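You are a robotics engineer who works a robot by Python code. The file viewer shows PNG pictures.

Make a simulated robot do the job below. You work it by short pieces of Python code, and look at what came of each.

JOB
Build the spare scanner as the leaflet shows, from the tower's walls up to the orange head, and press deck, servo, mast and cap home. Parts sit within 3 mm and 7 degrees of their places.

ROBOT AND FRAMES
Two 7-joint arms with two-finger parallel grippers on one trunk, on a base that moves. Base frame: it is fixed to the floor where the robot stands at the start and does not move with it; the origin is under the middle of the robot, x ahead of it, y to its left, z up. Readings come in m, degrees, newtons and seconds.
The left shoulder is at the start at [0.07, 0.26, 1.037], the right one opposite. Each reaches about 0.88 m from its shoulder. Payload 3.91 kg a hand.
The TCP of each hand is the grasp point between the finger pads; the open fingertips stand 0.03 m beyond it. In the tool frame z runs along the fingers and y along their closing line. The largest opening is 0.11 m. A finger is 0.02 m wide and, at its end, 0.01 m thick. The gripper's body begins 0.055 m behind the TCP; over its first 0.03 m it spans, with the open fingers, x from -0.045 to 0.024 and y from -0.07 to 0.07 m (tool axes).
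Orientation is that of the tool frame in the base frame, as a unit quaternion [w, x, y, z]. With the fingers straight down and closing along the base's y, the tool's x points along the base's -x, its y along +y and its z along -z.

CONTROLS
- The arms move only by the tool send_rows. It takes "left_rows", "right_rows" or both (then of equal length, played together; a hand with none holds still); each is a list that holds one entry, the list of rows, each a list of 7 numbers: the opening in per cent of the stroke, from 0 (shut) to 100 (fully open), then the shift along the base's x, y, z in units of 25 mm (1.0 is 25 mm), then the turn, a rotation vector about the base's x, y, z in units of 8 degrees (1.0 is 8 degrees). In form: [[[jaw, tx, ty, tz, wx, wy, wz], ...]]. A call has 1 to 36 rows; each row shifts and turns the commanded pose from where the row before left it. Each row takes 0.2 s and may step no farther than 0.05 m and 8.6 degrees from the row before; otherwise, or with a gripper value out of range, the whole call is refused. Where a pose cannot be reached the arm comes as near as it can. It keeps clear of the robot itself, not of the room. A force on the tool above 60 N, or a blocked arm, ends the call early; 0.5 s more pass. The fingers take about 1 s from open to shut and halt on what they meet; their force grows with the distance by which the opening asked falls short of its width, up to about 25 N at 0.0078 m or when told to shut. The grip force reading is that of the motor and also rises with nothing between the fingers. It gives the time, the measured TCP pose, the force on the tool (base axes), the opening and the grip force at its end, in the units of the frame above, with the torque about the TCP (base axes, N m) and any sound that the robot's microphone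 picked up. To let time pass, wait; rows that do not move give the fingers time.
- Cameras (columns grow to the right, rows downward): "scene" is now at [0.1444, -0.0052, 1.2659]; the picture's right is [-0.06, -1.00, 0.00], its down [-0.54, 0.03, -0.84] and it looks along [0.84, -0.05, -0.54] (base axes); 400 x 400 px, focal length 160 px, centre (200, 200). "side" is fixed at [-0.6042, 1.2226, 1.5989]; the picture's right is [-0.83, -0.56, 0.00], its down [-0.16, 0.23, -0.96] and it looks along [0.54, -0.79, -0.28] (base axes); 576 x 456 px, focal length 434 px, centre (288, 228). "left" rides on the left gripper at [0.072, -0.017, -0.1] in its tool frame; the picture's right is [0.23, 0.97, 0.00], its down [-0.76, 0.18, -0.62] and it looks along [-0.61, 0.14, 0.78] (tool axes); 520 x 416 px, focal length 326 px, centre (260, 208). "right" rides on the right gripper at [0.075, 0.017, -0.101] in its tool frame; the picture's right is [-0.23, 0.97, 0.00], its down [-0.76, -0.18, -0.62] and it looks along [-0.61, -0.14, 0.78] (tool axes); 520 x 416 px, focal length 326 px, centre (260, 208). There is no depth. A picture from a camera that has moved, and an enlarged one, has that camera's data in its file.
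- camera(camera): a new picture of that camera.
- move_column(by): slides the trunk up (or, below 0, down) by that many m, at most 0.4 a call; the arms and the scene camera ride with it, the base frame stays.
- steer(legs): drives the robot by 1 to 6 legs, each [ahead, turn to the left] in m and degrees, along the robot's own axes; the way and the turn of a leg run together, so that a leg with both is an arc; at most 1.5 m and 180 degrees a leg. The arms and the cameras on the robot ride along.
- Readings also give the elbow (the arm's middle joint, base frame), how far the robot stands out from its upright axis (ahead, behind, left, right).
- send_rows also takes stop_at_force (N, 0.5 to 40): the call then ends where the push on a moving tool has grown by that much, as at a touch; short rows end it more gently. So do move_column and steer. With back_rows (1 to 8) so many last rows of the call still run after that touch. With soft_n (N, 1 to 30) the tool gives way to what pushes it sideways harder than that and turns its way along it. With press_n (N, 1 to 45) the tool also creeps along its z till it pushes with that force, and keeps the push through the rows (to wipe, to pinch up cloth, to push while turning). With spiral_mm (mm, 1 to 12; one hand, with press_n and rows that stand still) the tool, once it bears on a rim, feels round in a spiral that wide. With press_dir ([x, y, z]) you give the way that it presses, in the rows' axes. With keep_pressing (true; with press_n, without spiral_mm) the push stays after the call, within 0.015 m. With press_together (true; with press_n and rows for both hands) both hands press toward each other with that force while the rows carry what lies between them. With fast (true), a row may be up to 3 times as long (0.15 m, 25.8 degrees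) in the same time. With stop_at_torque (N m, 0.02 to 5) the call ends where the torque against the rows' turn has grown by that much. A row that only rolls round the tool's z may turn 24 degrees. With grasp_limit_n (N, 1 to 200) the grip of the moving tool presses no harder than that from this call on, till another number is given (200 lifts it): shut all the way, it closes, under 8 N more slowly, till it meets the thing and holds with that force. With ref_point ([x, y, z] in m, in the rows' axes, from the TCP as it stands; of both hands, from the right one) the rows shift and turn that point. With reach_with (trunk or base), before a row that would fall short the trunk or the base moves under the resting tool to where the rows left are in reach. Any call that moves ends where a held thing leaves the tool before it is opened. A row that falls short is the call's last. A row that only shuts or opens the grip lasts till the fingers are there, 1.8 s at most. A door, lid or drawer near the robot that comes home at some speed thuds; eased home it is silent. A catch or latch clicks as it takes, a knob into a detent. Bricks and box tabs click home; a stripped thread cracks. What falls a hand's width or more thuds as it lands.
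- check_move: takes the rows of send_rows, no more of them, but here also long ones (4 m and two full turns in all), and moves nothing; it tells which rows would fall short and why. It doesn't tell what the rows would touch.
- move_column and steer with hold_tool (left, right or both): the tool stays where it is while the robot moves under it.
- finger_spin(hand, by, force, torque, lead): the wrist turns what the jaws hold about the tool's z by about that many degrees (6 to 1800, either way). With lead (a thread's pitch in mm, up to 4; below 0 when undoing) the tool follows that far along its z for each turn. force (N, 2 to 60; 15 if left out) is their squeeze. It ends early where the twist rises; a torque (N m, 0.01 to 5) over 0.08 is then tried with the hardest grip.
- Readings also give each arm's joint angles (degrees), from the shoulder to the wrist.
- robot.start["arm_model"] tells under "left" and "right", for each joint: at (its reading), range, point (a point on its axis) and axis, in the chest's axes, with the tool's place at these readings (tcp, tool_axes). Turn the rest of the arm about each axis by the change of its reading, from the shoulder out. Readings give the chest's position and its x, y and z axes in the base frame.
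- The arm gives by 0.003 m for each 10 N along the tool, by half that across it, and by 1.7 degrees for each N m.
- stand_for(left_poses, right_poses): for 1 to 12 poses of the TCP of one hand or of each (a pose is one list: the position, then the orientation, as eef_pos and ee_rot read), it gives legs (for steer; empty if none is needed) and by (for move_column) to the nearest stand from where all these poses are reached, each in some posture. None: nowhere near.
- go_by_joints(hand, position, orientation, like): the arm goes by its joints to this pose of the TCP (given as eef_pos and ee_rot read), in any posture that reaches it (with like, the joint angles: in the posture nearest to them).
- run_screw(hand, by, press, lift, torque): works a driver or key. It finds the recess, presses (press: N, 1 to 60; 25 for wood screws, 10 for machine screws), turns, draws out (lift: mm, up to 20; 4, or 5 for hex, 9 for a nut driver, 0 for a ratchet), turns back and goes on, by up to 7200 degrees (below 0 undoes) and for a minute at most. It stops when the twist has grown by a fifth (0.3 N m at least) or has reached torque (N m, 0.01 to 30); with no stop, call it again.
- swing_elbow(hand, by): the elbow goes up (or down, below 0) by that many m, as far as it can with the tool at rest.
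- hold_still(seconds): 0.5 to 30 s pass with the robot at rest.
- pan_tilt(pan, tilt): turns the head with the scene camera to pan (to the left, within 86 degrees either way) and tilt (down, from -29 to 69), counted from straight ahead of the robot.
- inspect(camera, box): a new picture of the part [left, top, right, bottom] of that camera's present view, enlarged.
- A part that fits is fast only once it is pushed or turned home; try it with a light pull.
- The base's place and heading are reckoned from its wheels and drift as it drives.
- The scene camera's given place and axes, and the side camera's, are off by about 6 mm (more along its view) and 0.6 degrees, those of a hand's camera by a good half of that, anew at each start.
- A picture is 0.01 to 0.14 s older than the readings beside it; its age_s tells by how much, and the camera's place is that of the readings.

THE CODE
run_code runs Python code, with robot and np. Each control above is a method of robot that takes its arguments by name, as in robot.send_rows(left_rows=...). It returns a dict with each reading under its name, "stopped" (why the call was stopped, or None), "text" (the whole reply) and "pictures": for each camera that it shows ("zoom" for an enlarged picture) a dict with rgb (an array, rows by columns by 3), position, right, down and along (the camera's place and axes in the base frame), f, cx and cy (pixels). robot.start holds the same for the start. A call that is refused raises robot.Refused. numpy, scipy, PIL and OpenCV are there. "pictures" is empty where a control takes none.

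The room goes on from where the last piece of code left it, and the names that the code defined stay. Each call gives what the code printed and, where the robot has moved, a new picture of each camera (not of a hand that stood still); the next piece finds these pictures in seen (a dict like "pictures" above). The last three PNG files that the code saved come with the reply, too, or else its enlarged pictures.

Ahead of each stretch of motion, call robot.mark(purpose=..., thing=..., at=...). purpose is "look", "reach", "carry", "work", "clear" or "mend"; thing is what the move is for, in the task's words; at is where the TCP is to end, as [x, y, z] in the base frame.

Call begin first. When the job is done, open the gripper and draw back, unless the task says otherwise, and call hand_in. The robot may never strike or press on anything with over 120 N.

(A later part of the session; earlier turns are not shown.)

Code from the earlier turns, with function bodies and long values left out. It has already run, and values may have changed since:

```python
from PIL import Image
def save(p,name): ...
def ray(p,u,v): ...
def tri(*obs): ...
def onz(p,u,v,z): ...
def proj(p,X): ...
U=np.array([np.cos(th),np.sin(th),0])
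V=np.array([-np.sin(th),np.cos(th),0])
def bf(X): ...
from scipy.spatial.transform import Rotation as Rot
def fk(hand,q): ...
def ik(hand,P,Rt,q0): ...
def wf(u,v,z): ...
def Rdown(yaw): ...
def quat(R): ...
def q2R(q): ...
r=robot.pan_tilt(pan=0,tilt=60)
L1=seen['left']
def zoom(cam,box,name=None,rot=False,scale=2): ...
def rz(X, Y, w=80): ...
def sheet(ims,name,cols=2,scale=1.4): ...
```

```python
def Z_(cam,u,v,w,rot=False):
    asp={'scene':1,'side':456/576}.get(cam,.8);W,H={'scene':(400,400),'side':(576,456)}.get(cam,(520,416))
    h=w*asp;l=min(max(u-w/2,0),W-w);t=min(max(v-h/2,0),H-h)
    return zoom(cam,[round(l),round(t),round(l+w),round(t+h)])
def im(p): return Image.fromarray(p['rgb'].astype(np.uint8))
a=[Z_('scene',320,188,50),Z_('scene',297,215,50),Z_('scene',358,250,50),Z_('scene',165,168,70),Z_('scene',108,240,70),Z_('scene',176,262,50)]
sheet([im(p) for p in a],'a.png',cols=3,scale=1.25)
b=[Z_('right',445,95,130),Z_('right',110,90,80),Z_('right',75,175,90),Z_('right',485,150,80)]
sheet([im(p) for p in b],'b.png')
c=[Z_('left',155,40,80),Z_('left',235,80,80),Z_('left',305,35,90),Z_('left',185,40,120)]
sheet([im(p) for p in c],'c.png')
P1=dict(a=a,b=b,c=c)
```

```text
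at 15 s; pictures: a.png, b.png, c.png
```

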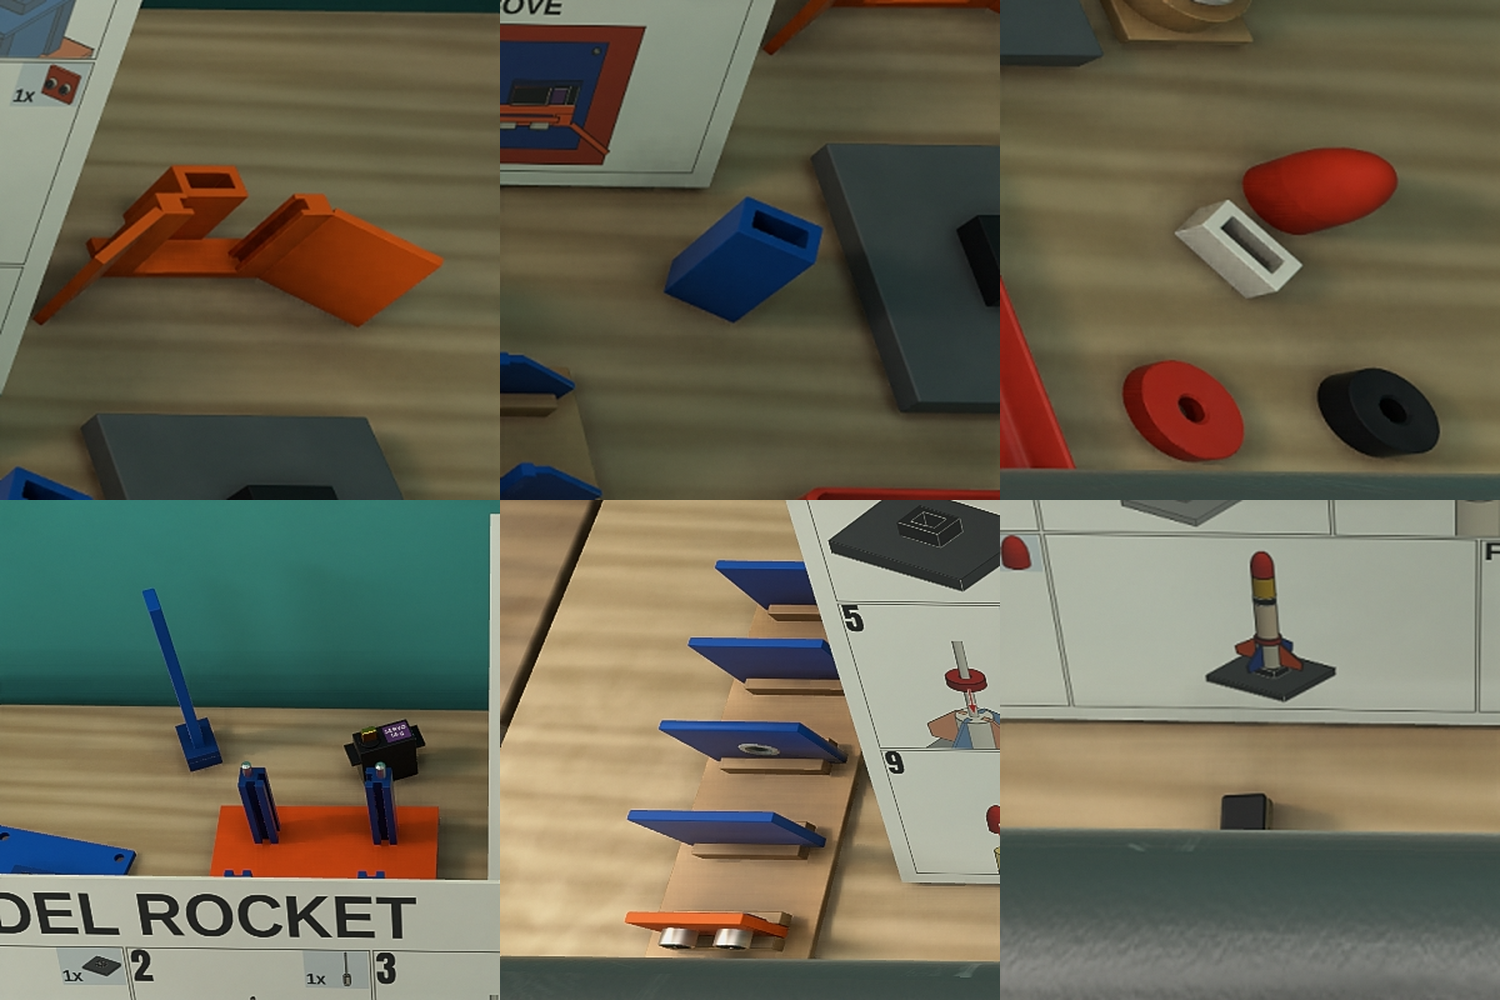

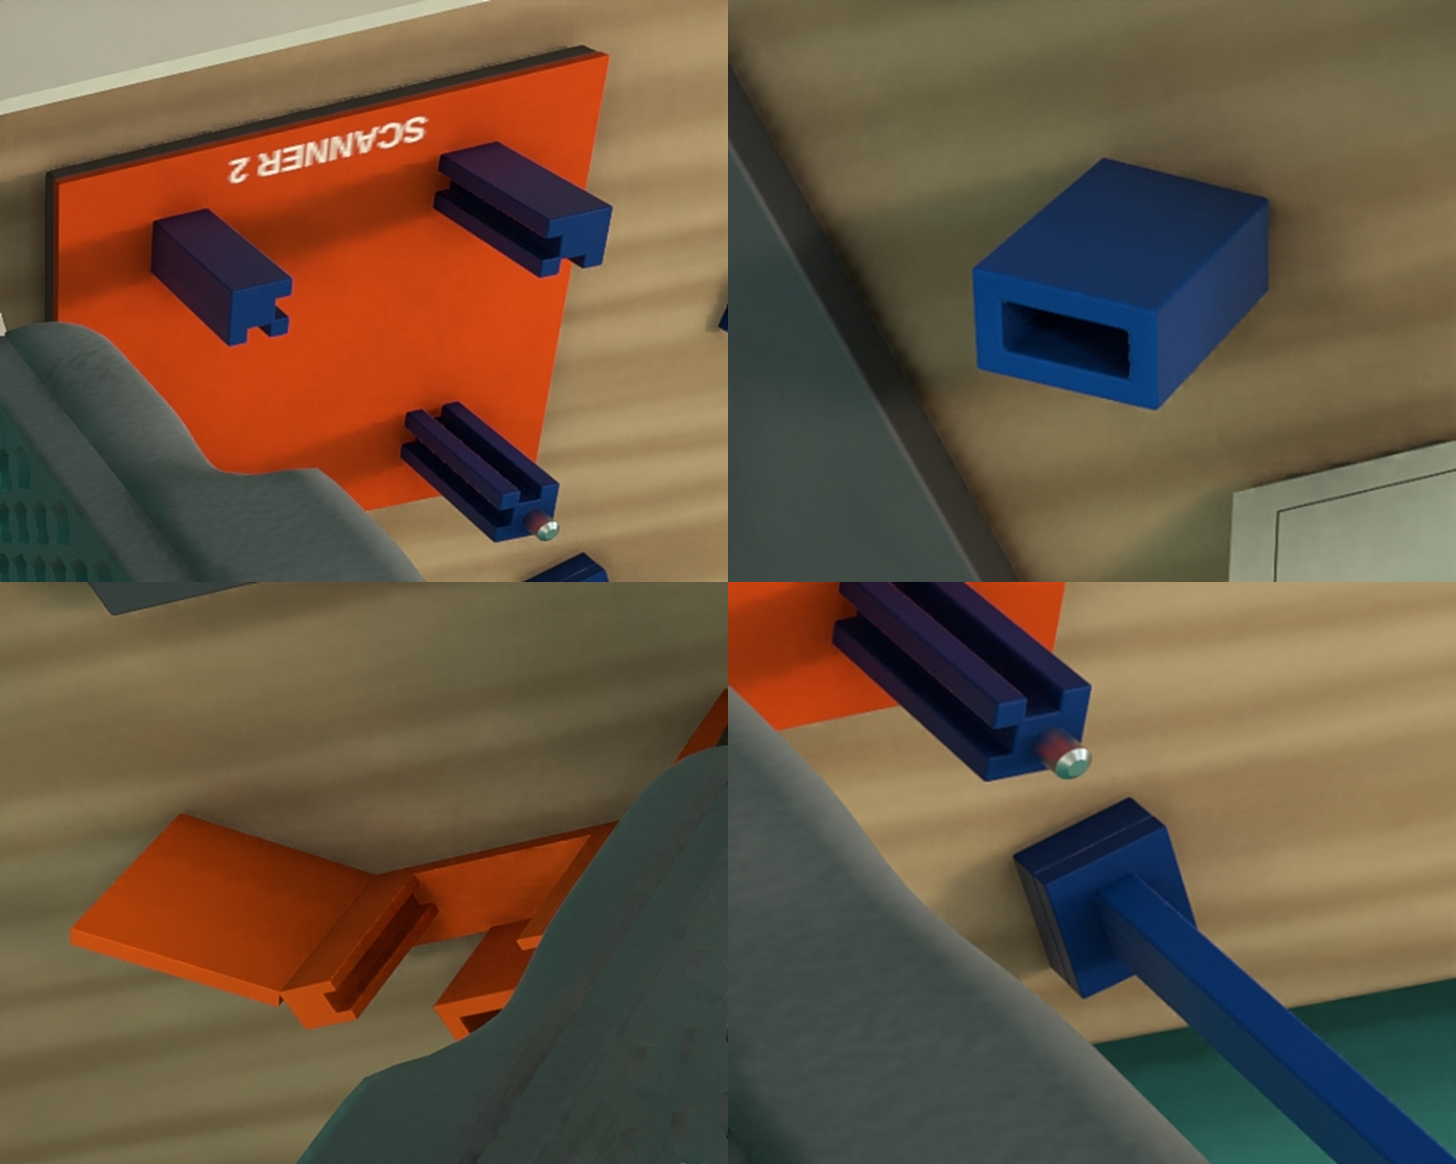

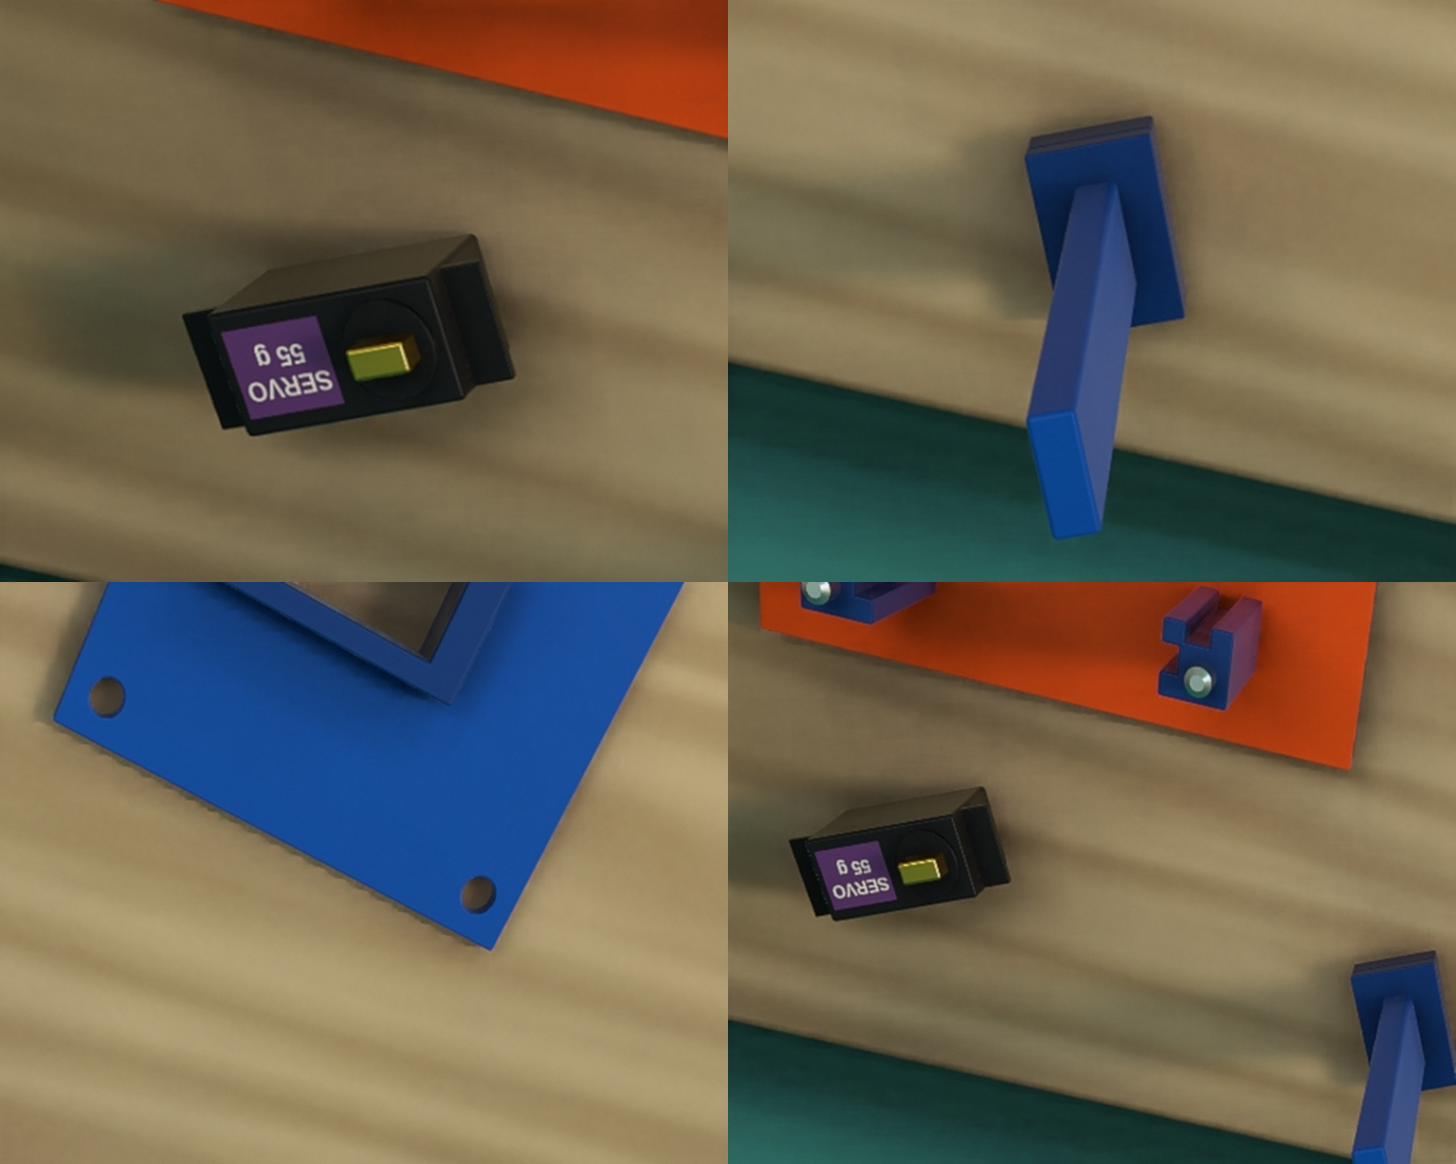

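```python
RB=np.array([U,V,[0,0,1]])  # base -> bench rotation
def cb(p):
    q=dict(p);q['position']=bf(p['position'])
    for k in('right','down','along'): q[k]=RB@np.array(p[k])
    return q
def sp(lst,X,Y,cols,scale):
    h,w=lst[0]['rgb'].shape[:2];tw,thh=int(w*scale),int(h*scale)
    i=int(Y//thh)*cols+int(X//tw)
    return lst[i],(X%tw)*w/tw,(Y%thh)*h/thh
a,b,c=[[cb(p) for p in P1[k]] for k in 'abc']
sa=lambda X,Y:sp(a,X,Y,3,1.25);sb=lambda X,Y:sp(b,X,Y,2,1.4);sc=lambda X,Y:sp(c,X,Y,2,1.4)
T={'pinL':[sa(246,767),sb(547,530),sb(1071,766),sc(1197,682)],'pinR':[sa(381,767),sc(815,590)],'baseBL':[sa(220,806),sc(1350,769)],'baseBR':[sa(438,808),sc(761,628)],
'masttop':[sa(152,600),sc(1065,475)],'shaft':[sa(369,732),sc(379,362)],'holeR':[sa(119,857),sc(107,696)],'holeL':[sa(5,836),sc(477,894)],
'slFL':[sa(750,197),sb(1157,409)],'slNL':[sa(743,227),sb(1157,311)],'slNR':[sa(816,260),sb(974,267)],'slFR':[sa(822,228),sb(976,369)],'slNLb':[sa(664,291),sb(1268,199)],'slNRb':[sa(734,322),sb(1105,157)],'wingT':[sa(440,266),sb(73,928)],'wingB':[sa(359,326),sb(182,813)],'footNL':[sa(190,771),sb(1130,798),sc(1152,116)],'footNR':[sa(222,764),sb(1014,856),sc(1030,137)]}
for k,o in T.items(): print(k,*tri(*o))
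print({k:v for k,v in P1['c'][0].items() if k!='rgb'})
print({k:v for k,v in L1.items() if k!='rgb'})
```

```text
pinL [ 0.4564 -0.3096  0.8497] [0.0075, 0.0039, 0.0032, 0.004]
pinR [ 0.4588 -0.3936  0.8577] [0.0026, 0.0026]
baseBL [ 0.4766 -0.2749  0.7936] [0.0038, 0.0038]
baseBR [ 0.4832 -0.4262  0.7862] [0.0031, 0.0031]
masttop [ 0.5359 -0.2493  0.9224] [0.0016, 0.0016]
shaft [ 0.522  -0.3772  0.8201] [0.0023, 0.0023]
holeR [ 0.4376 -0.2098  0.7855] [0.0046, 0.0046]
holeL [ 0.4524 -0.1288  0.7875] [0.0049, 0.0049]
slFL [ 0.2808 -0.88    0.8221] [0.001, 0.001]
slNL [ 0.2626 -0.8674  0.8307] [0.001, 0.001]
slNR [ 0.2502 -0.8964  0.8263] [0.0014, 0.0014]
slFR [ 0.2687 -0.9095  0.8181] [0.0017, 0.0017]
slNLb [ 0.2666 -0.8735  0.7543] [0.0019, 0.0019]
slNRb [ 0.2527 -0.9014  0.7532] [0.0014, 0.0014]
wingT [ 0.4019 -1.1225  0.799 ] [0.0005, 0.0005]
wingB [ 0.4019 -1.1225  0.745 ] [0.0004, 0.0004]
footNL [ 0.5214 -0.2441  0.769 ] [0.0068, 0.0057, 0.0033]
footNR [ 0.5309 -0.2658  0.7676] [0.0061, 0.0048, 0.0036]
{'position': array([1.3951, 0.0329, 1.3697]), 'right': array([-0.9403,  0.3403, -0.0004]), 'down': array([0.2658, 0.7355, 0.6233]), 'along': array([ 0.2124,  0.586 , -0.782 ]), 'f': 2119.1, 'cx': 942.5, 'cy': 1300.0, 'age_s': 0.041}
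{'position': array([1.3951, 0.0329, 1.3697]), 'right': array([-0.9403,  0.3403, -0.0004]), 'down': array([0.2658, 0.7355, 0.6233]), 'along': array([ 0.2124,  0.586 , -0.782 ]), 'f': 326.0, 'cx': 260.0, 'cy': 208.0, 'age_s': 0.041}
at 15 s; pictures: none, as the robot has not moved
```

```python
import time, cv2
ST=r  # last readings
def mosaic(cam,n=4):
    W,H={'scene':(400,400),'side':(576,456)}.get(cam,(520,416));w,h=W//n,H//n
    out=np.zeros((H*n,W*n,3),np.uint8)
    for j in range(n):
        for i in range(n):
            p=zoom(cam,[i*w,j*h,(i+1)*w,(j+1)*h]);out[j*H:(j+1)*H,i*W:(i+1)*W]=p['rgb']
            if i==0 and j==0: q=dict(p)
    q['rgb']=out;q=cb(q);q['cam']=cam
    if cam in('left','right'): q['P']=bf(ST[cam+'_eef_pos']);q['R']=RB@q2R(ST[cam+'_ee_rot']);q['gap']=ST[cam+'_finger_gap']
    return q
t=time.time();M={}
M['L0']=mosaic('left');print(time.time()-t);M['R0']=mosaic('right');M['S0']=mosaic('scene')
print({k:v for k,v in M['L0'].items() if k!='rgb'})
print(ST['left_ee_rot'],ST['left_eef_pos'],ST['left_joint angles'])
im(M['L0']).save('a.png');im(M['S0']).save('b.png')
zoom('side',[40,105,230,255],'c.png',scale=2)
```

```text
3.5871193408966064
{'position': array([ 0.3672, -0.253 ,  1.3697]), 'right': array([-0.2437,  0.9698, -0.0004]), 'down': array([0.7584, 0.1909, 0.6233]), 'along': array([ 0.6046,  0.1516, -0.782 ]), 'f': 1304.1, 'cx': 1040.0, 'cy': 832.0, 'age_s': 0.041, 'cam': 'left', 'P': array([ 0.4402, -0.2341,  1.2697]), 'R': array([[-0.9999, -0.0152, -0.0018],
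       [-0.0152,  0.9999,  0.0009],
       [ 0.0018,  0.001 , -1.    ]]), 'gap': 0.1099}
[-0.001, -0.476, 0.879, 0.0] [1.4202, 0.104, 1.2697] [136.2, 9.8, -134.4, 65.1, -84.2, 54.3, 129.4]
at 15 s; pictures: b.png, c.png
```

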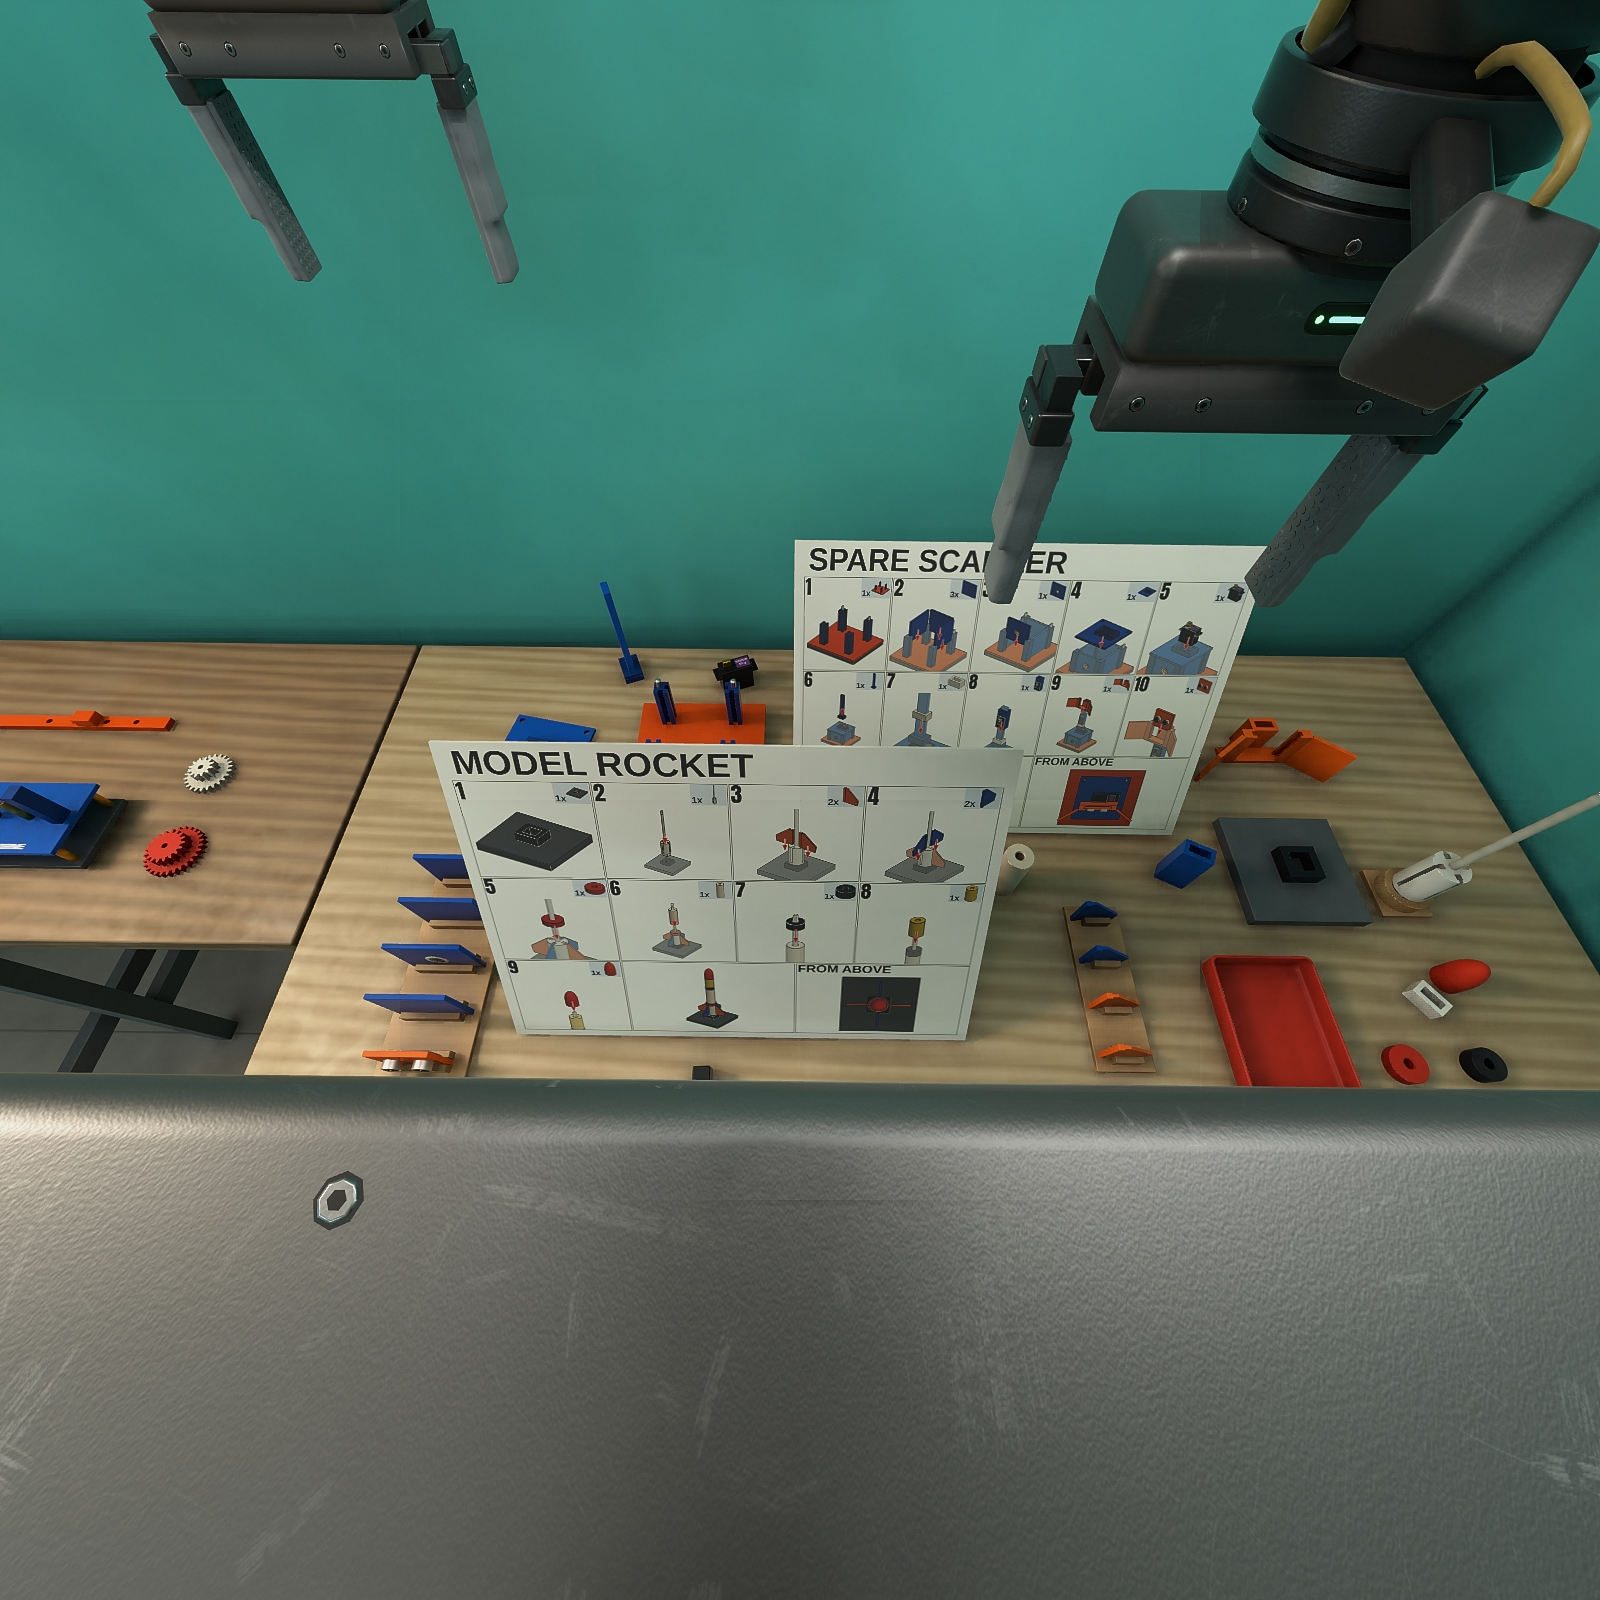

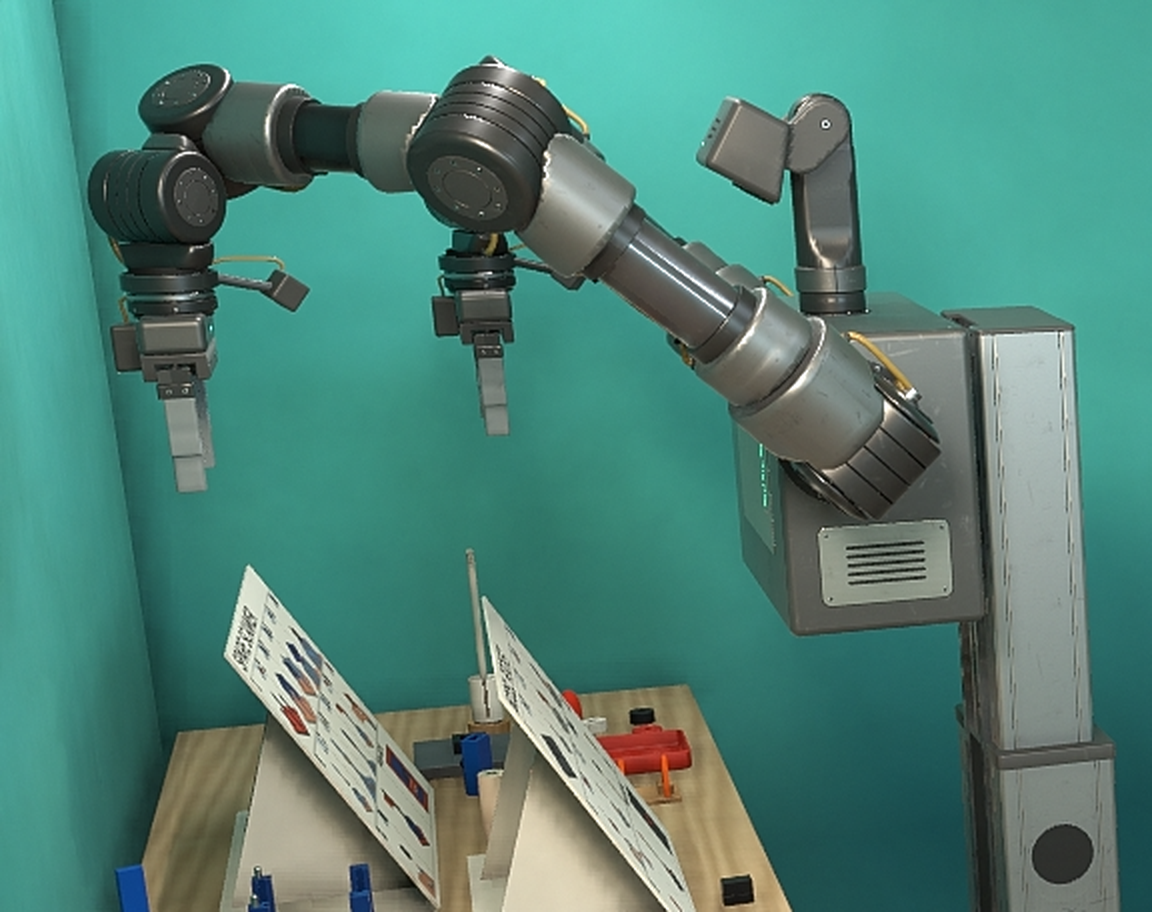

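```python
S0=M['S0'];R0=M['R0'];L0=M['L0']
for n,(l,rr) in dict(W1=((717,562),None),W2=((690,639),(824,641)),W3=((661,722),(806,724)),W4=((629,812),(783,814))).items():
    print(n,onz(*sa(*l),.815),onz(*sa(*rr),.815) if rr else '')
print('sonar',onz(*sa(627,913),.80),onz(*sa(750,914),.80))
print('W4 bottom r',onz(*sa(825,847),.757))
print('leaf',onz(S0,429,741,1.02),onz(S0,1025,750,1.02),onz(S0,517,1033,.755),onz(S0,966,1040,.755))
print('leaf2',onz(S0,796,541,1.02),onz(S0,1268,547,1.02),onz(S0,1173,835,.755))
print('back',onz(S0,422,647,.75),onz(S0,1405,658,.75))
def tcp(h): return bf(ST[h+'_eef_pos'])
def ori(h): return RB@q2R(ST[h+'_ee_rot'])
def yaw_of(R): return np.degrees(np.arctan2(-R[1,0],-R[0,0]))
def chest():
    return bf(ST['chest position']),RB@np.array(ST['chest axes']).T
def armpts(h,q=None):
    c,Rc=chest();p,R,pts=fk(h,np.array(ST[h+'_joint angles']) if q is None else q)
    return c+Rc@p,Rc@R,c+pts@Rc.T
def leafpts(u0,u1,v0,v1):
    s=np.linspace(0,1,30)[:,None];t=np.linspace(v0,v1,44)[None,:]
    return np.stack([u0+(u1-u0)*s+0*t,t+0*s,.75+.275*s+0*t],-1).reshape(-1,3)
OBS={'rocket':leafpts(.08,.25,-.22,-.65),'scanner':leafpts(.31,.48,-.48,-.91)}
def segd(X,a,b):
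    d=b-a;t=np.clip((X-a)@d/max(d@d,1e-9),0,1);return np.linalg.norm(X-a-t[:,None]*d,axis=1).min()
def clearance(h,q=None):
    p,R,pts=armpts(h,q);s=-1 if h=='left' else 1
    T=lambda *x:p+R@np.array(x)
    caps={'upper':(pts[1],pts[3],.06),'fore':(pts[3],pts[4],.05),'j5':(pts[4],pts[5],.05),'j6':(pts[5],pts[5],.06),'flange':(pts[5],T(0,0,-.1),.043),'body':(T(-.012,-.05,-.08),T(-.012,.05,-.08),.04),'cam':(T(.083,s*.02,-.115),T(.083,s*.02,-.115),.025)}
    out=[(round(float(segd(X,a_,b_)-r_),3),k,o) for k,(a_,b_,r_) in caps.items() for o,X in OBS.items()]
    return sorted(out)[:2]
def ikb(h,P,R,q0=None):
    c,Rc=chest();return ik(h,Rc.T@(np.array(P)-c),Rc.T@R,np.array(ST[h+'_joint angles']) if q0 is None else q0)
def preview(h,wps):
    q=None
    for P,y in wps:
        q,e=ikb(h,P,Rdown(y) if np.isscalar(y) else y,q);print(np.round(P,3),y if np.isscalar(y) else '',round(e,2),np.round(q).astype(int),clearance(h,q))
preview('left',[((.36,-.2,1.15),-45),((.27,-.14,1.08),-90),((.25,-.14,.9),-90),((.25,-.14,.82),-90),((.2,-.14,.82),-90),((.1,-.14,.82),-90),((.25,-.13,.9),-90),((.38,-.15,.92),-90),((.42,-.35,.92),-90),((.38,-.35,.84),-90),((.42,-.39,.84),0)])
preview('left',[((.42,-.35,.92),-90),((.42,-.39,.84),-180)])
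im(R0).resize((1560,1248)).save('a.png')
```

```text
W1 [ 0.2529 -0.0656  0.815 ] 
W2 [ 0.2049 -0.0656  0.815 ] [ 0.205  -0.1418  0.815 ]
W3 [ 0.1569 -0.0656  0.815 ] [ 0.1571 -0.145   0.815 ]
W4 [ 0.1086 -0.0653  0.815 ] [ 0.1089 -0.1464  0.815 ]
sonar [ 0.0611 -0.0723  0.8   ] [ 0.0617 -0.1359  0.8   ]
W4 bottom r [ 0.1039 -0.1441  0.757 ]
leaf [ 0.2558 -0.1846  1.02  ] [ 0.2548 -0.6437  1.02  ] [ 0.087 -0.191  0.755] [ 0.0876 -0.6391  0.755 ]
leaf2 [ 0.4928 -0.4636  1.02  ] [ 0.4915 -0.9108  1.02  ] [ 0.3201 -0.9077  0.755 ]
back [0.604  0.0687 0.75  ] [ 0.6058 -1.3109  0.75  ]
[ 0.36 -0.2   1.15] -45 0.0 [ 135   30 -129  106  -67   33  113] [(0.181, 'body', 'rocket'), (0.208, 'flange', 'rocket')]
[ 0.27 -0.14  1.08] -90 0.0 [ 136   45 -134  128  -65   19   74] [(0.111, 'body', 'rocket'), (0.133, 'flange', 'rocket')]
[ 0.25 -0.14  0.9 ] -90 0.0 [ 109   44 -139  126  -53   -8   72] [(0.028, 'body', 'rocket'), (0.037, 'flange', 'rocket')]
[ 0.25 -0.14  0.82] -90 0.0 [  97   42 -141  118  -46  -15   67] [(0.02, 'j6', 'rocket'), (0.03, 'j5', 'rocket')]
[ 0.2  -0.14  0.82] -90 0.0 [  96   44 -142  126  -46  -22   70] [(0.027, 'j6', 'rocket'), (0.028, 'body', 'rocket')]
[ 0.1  -0.14  0.82] -90 0.0 [  90   48 -146  141  -47  -40   75] [(0.031, 'body', 'rocket'), (0.065, 'flange', 'rocket')]
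[ 0.25 -0.13  0.9 ] -90 0.0 [ 109   46 -139  125  -54   -8   70] [(0.038, 'body', 'rocket'), (0.047, 'flange', 'rocket')]
[ 0.38 -0.15  0.92] -90 0.0 [ 108   34 -136   99  -53   10   61] [(0.062, 'body', 'rocket'), (0.105, 'flange', 'rocket')]
[ 0.42 -0.35  0.92] -90 0.0 [ 103    8 -127   85  -56   15   76] [(0.078, 'body', 'scanner'), (0.083, 'body', 'rocket')]
[ 0.38 -0.35  0.84] -90 0.0 [  94    9 -129   89  -52    5   80] [(0.07, 'j6', 'rocket'), (0.078, 'body', 'scanner')]
[ 0.42 -0.39  0.84] 0 0.0 [  85    5 -112   70  -68    3  156] [(0.003, 'body', 'scanner'), (0.045, 'j6', 'scanner')]
[ 0.42 -0.35  0.92] -90 0.0 [ 107    5 -137   87  -45   19   82] [(0.078, 'body', 'scanner'), (0.083, 'body', 'rocket')]
[ 0.42 -0.39  0.84] -180 0.0 [  99   -5 -146   78  -35   19   -3] [(0.001, 'body', 'scanner'), (0.045, 'j6', 'scanner')]
at 15 s; pictures: a.png
```

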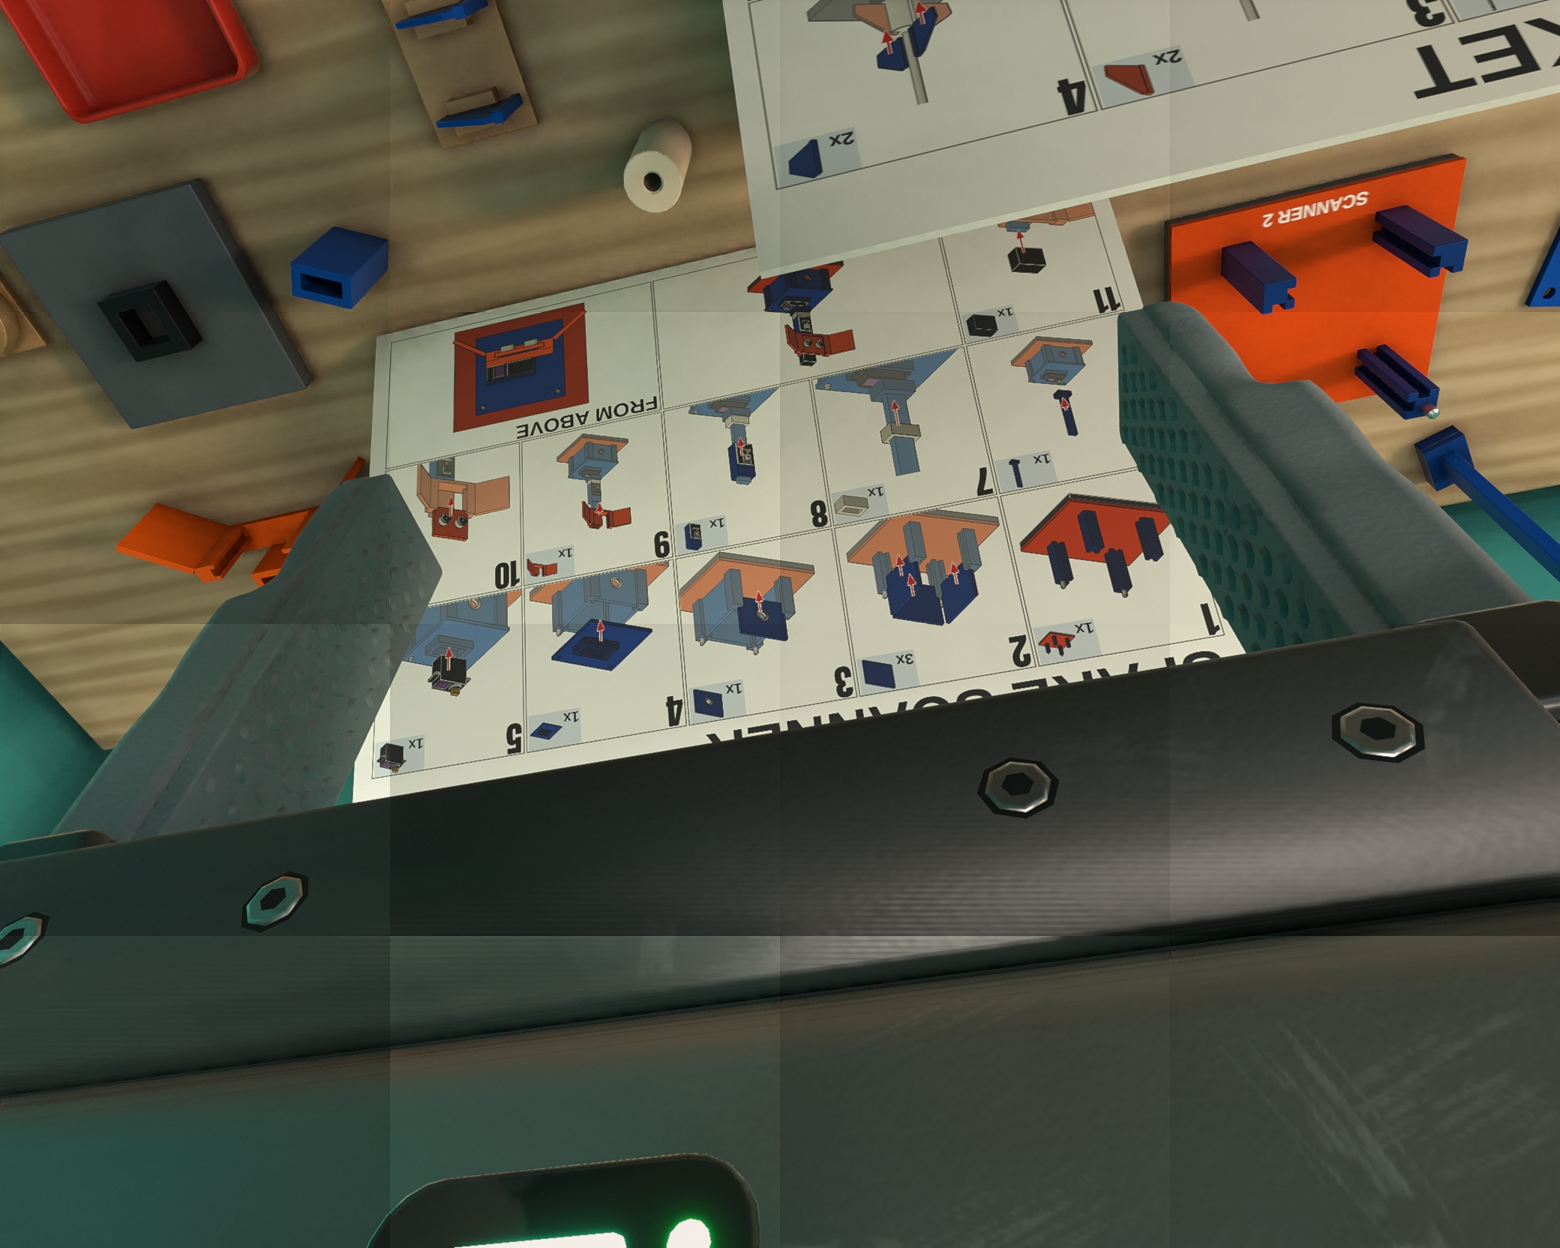

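```python
OBS={'rocket':leafpts(.083,.25,-.19,-.64),'scanner':leafpts(.315,.482,-.463,-.91)}
from scipy.spatial.transform import Slerp
JAW={'left':100.,'right':100.}
def mkrows(h,wps,step=.04,ang=8.,blend=.03,start=None,tail=0):
    # wps: (P, yaw|R|None, gap|None)
    P=[tcp(h)];Rr=[ori(h)];J=[JAW[h]]
    if start is not None: P=[np.array(start[0])];Rr=[start[1]]
    for w in wps:
        P.append(np.array(w[0],float));y=w[1] if len(w)>1 else None
        Rr.append(Rr[-1] if y is None else (Rdown(y) if np.isscalar(y) else y))
        J.append(J[-1] if len(w)<3 or w[2] is None else w[2]/.11*100)
    P=np.array(P);Ro=Rot.from_matrix(np.array(Rr))
    L=[max(np.linalg.norm(P[i+1]-P[i])/step,np.degrees((Ro[i+1]*Ro[i].inv()).magnitude())/ang,1e-3) for i in range(len(P)-1)]
    s=np.r_[0,np.cumsum(L)];tot=s[-1];sl=Slerp(s,Ro)
    n=max(1,int(np.ceil(tot+(1 if tot>1.5 else 0))))
    w=np.ones(n)
    if n>2: w[0]=w[-1]=.5
    ss=np.r_[0,np.cumsum(w)]/w.sum()*tot;ss[-1]=tot
    pos=lambda t:np.stack([np.interp(t,s,P[:,k]) for k in range(3)],-1)
    rows=[];pp=P[0];pr=Ro[0]
    for t in ss[1:]:
        hw=min(blend/step,t,tot-t);p=pos(np.linspace(t-hw,t+hw,21)).mean(0);rr=sl(t)
        rows.append([float(np.interp(t,s,J))]+(RB.T@(p-pp)/.025).tolist()+(RB.T@np.degrees((rr*pr.inv()).as_rotvec())/8).tolist());pp,pr=p,rr
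    rows+=[[J[-1],0,0,0,0,0,0]]*tail
    return rows,P[-1],Rr[-1]
def rep(h):
    R=ori(h);print(h,'tcp',tcp(h),'yaw %.2f'%yaw_of(R),'zaxis',R[:2,2],'F',RB@np.array(ST[h+'_contact_force']),'T',RB@np.array(ST[h+'_ft_torque']),'gap',ST[h+'_finger_gap'],ST[h+'_finger_force'],'\n  q',ST[h+'_joint angles'],clearance(h),'chest',chest()[0],'stopped:',ST['stopped'])
    known=('t:','left_','right_','trunk','robot x','stands','chest','head pan')
    ex=[l for l in ST['text'].split('\n') if not l.startswith(known)]
    if ex: print('  >>',ex)
CMD={}
def go(h,wps,step=.04,ang=8.,blend=.03,check=False,tail=0,start=None,**kw):
    global ST
    rows,P,R=mkrows(h,wps,step,ang,blend,start,tail)
    if check: print(len(rows),robot.check_move(**{h+'_rows':[rows[:36]]})['text']);return
    for i in range(0,len(rows),36):
        ST=robot.send_rows(**{h+'_rows':[rows[i:i+36]]},**kw)
        if ST['stopped']: break
    JAW[h]=rows[-1][0];CMD[h]=(P,R);rep(h);print('  err',tcp(h)-P)
def mark(p,t,P): robot.mark(purpose=p,thing=t,at=[round(float(x),4) for x in wf(*P)])
go('left',[((.37,-.2,1.13),-40,.07),((.29,-.115,1.0),-90,.03),((.25,-.105,.9),-90),((.25,-.105,.82),-90)],check=True)
mark('reach','first plain wall',(.25,-.105,.825))
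go('left',[((.37,-.2,1.13),-40,.07)])
M['L1']=mosaic('left');im(M['L1']).resize((1560,1248)).save('a.png')
```

```text
18 every row is in reach
left tcp [ 0.3693 -0.2002  1.1293] yaw -40.02 zaxis [0.003  0.0027] F [-0.8889  0.2448 -0.3   ] T [ 0.0193  0.0251 -0.01  ] gap 0.07 0.0 
  q [131.1, 30.1, -126.9, 104.3, -68.0, 30.0, 117.6] [(0.169, 'body', 'rocket'), (0.194, 'flange', 'rocket')] chest [-0.1458 -0.4786  1.2374] stopped: None
  >> ["left joints allow a turn about the tool's z of: [290.0, -50.0]"]
  err [-0.0007 -0.0002 -0.0007]
at 17 s; pictures: scene, left, side, a.png
```

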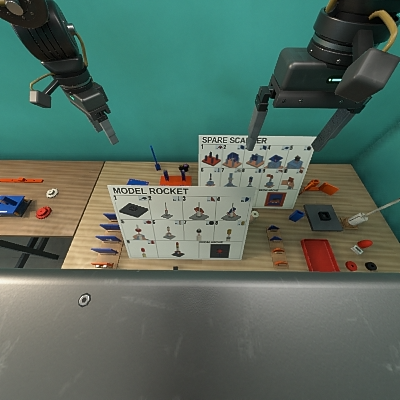

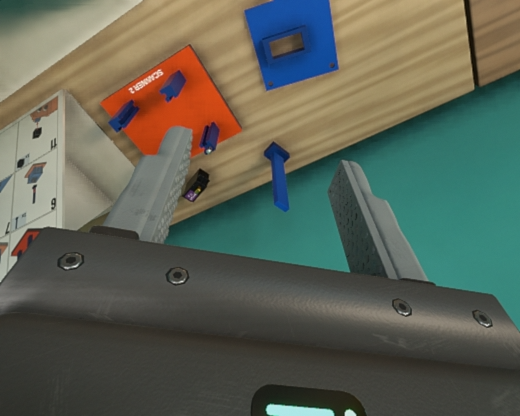

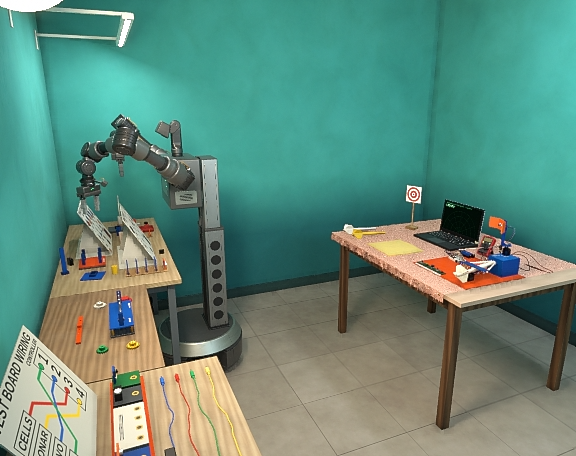

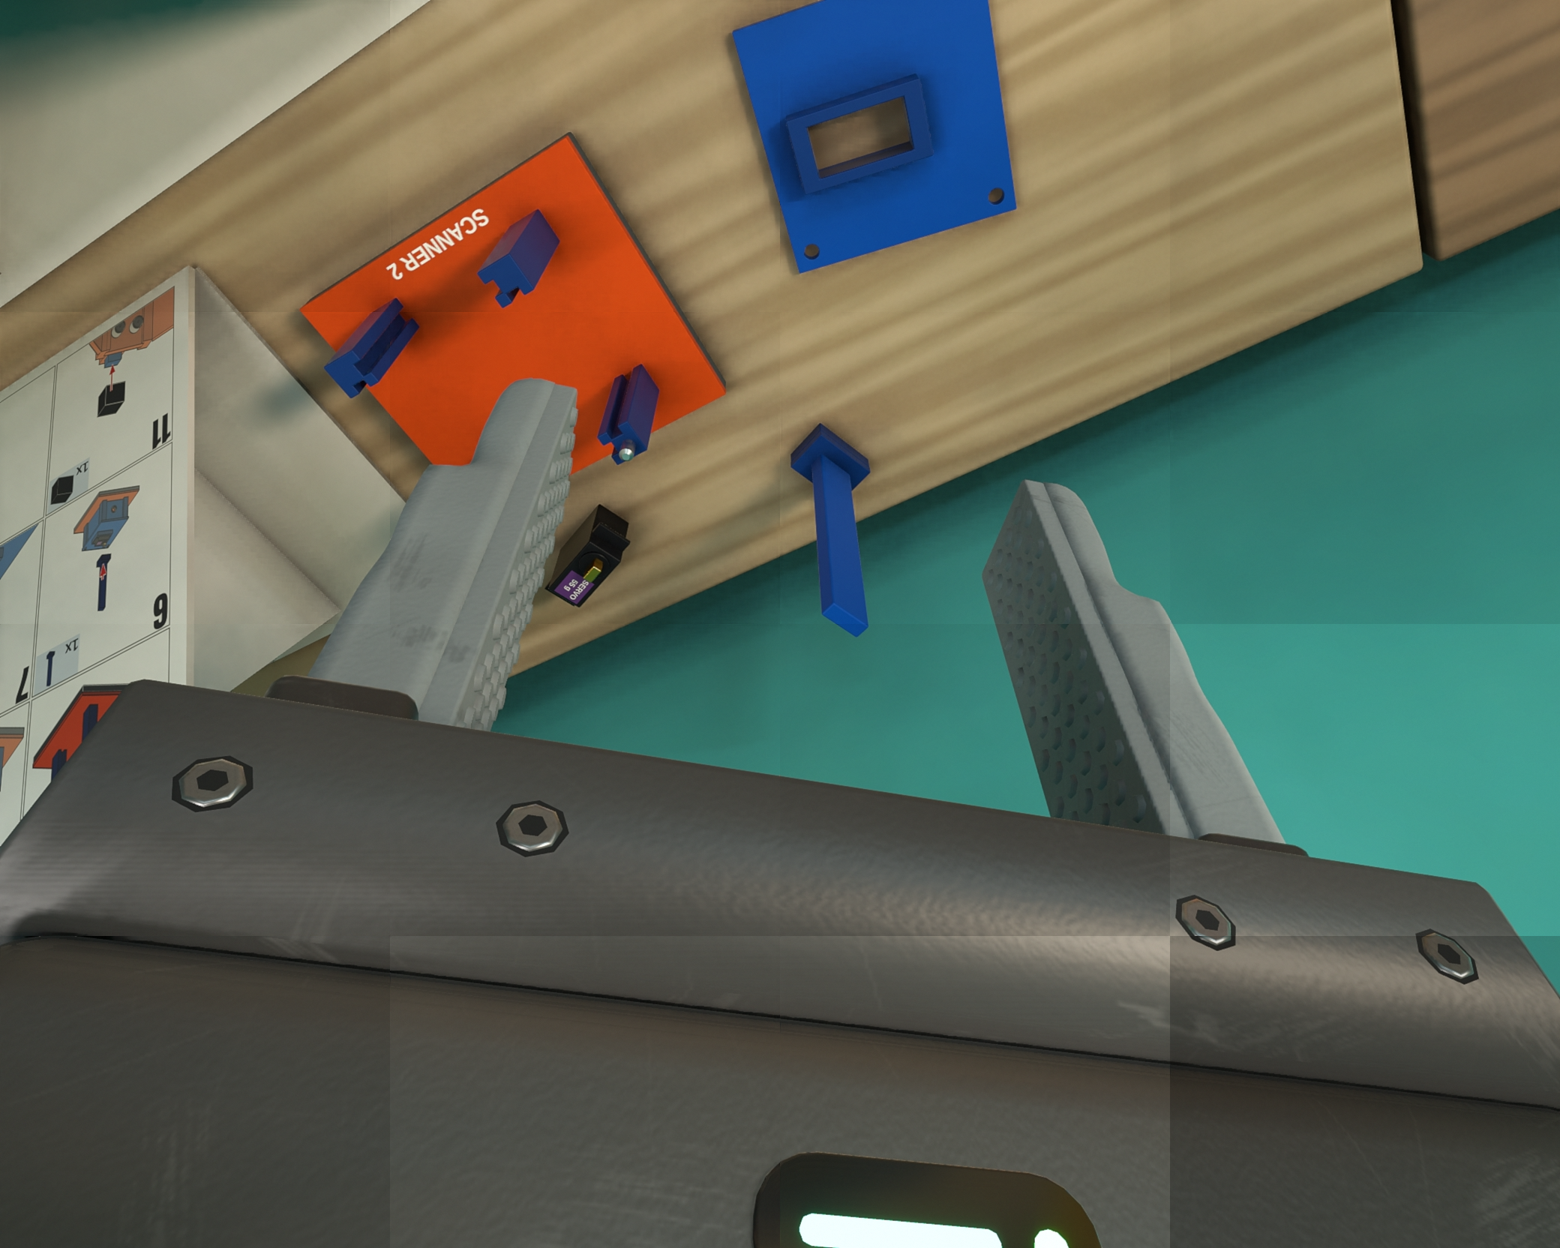

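```python
M['S1']=mosaic('scene')
go('left',[((.28,-.115,1.0),-90,.04)])
M['L2']=mosaic('left');im(M['L2']).crop((0,0,2080,1200)).resize((1560,900)).save('a.png')
```

```text
left tcp [ 0.28   -0.117   1.0014] yaw -89.83 zaxis [-0.0057 -0.0018] F [-0.2217 -0.0289  0.6   ] T [-0.0081 -0.0416 -0.02  ] gap 0.0417 0.1 
  q [119.4, 50.6, -127.3, 123.9, -68.6, 7.9, 67.9] [(0.043, 'body', 'rocket'), (0.067, 'flange', 'rocket')] chest [-0.1455 -0.4789  1.2374] stopped: None
  >> ["left joints allow a turn about the tool's z of: [240.0, -100.0]"]
  err [ 0.     -0.002   0.0014]
at 19 s; pictures: scene, left, side, a.png
```

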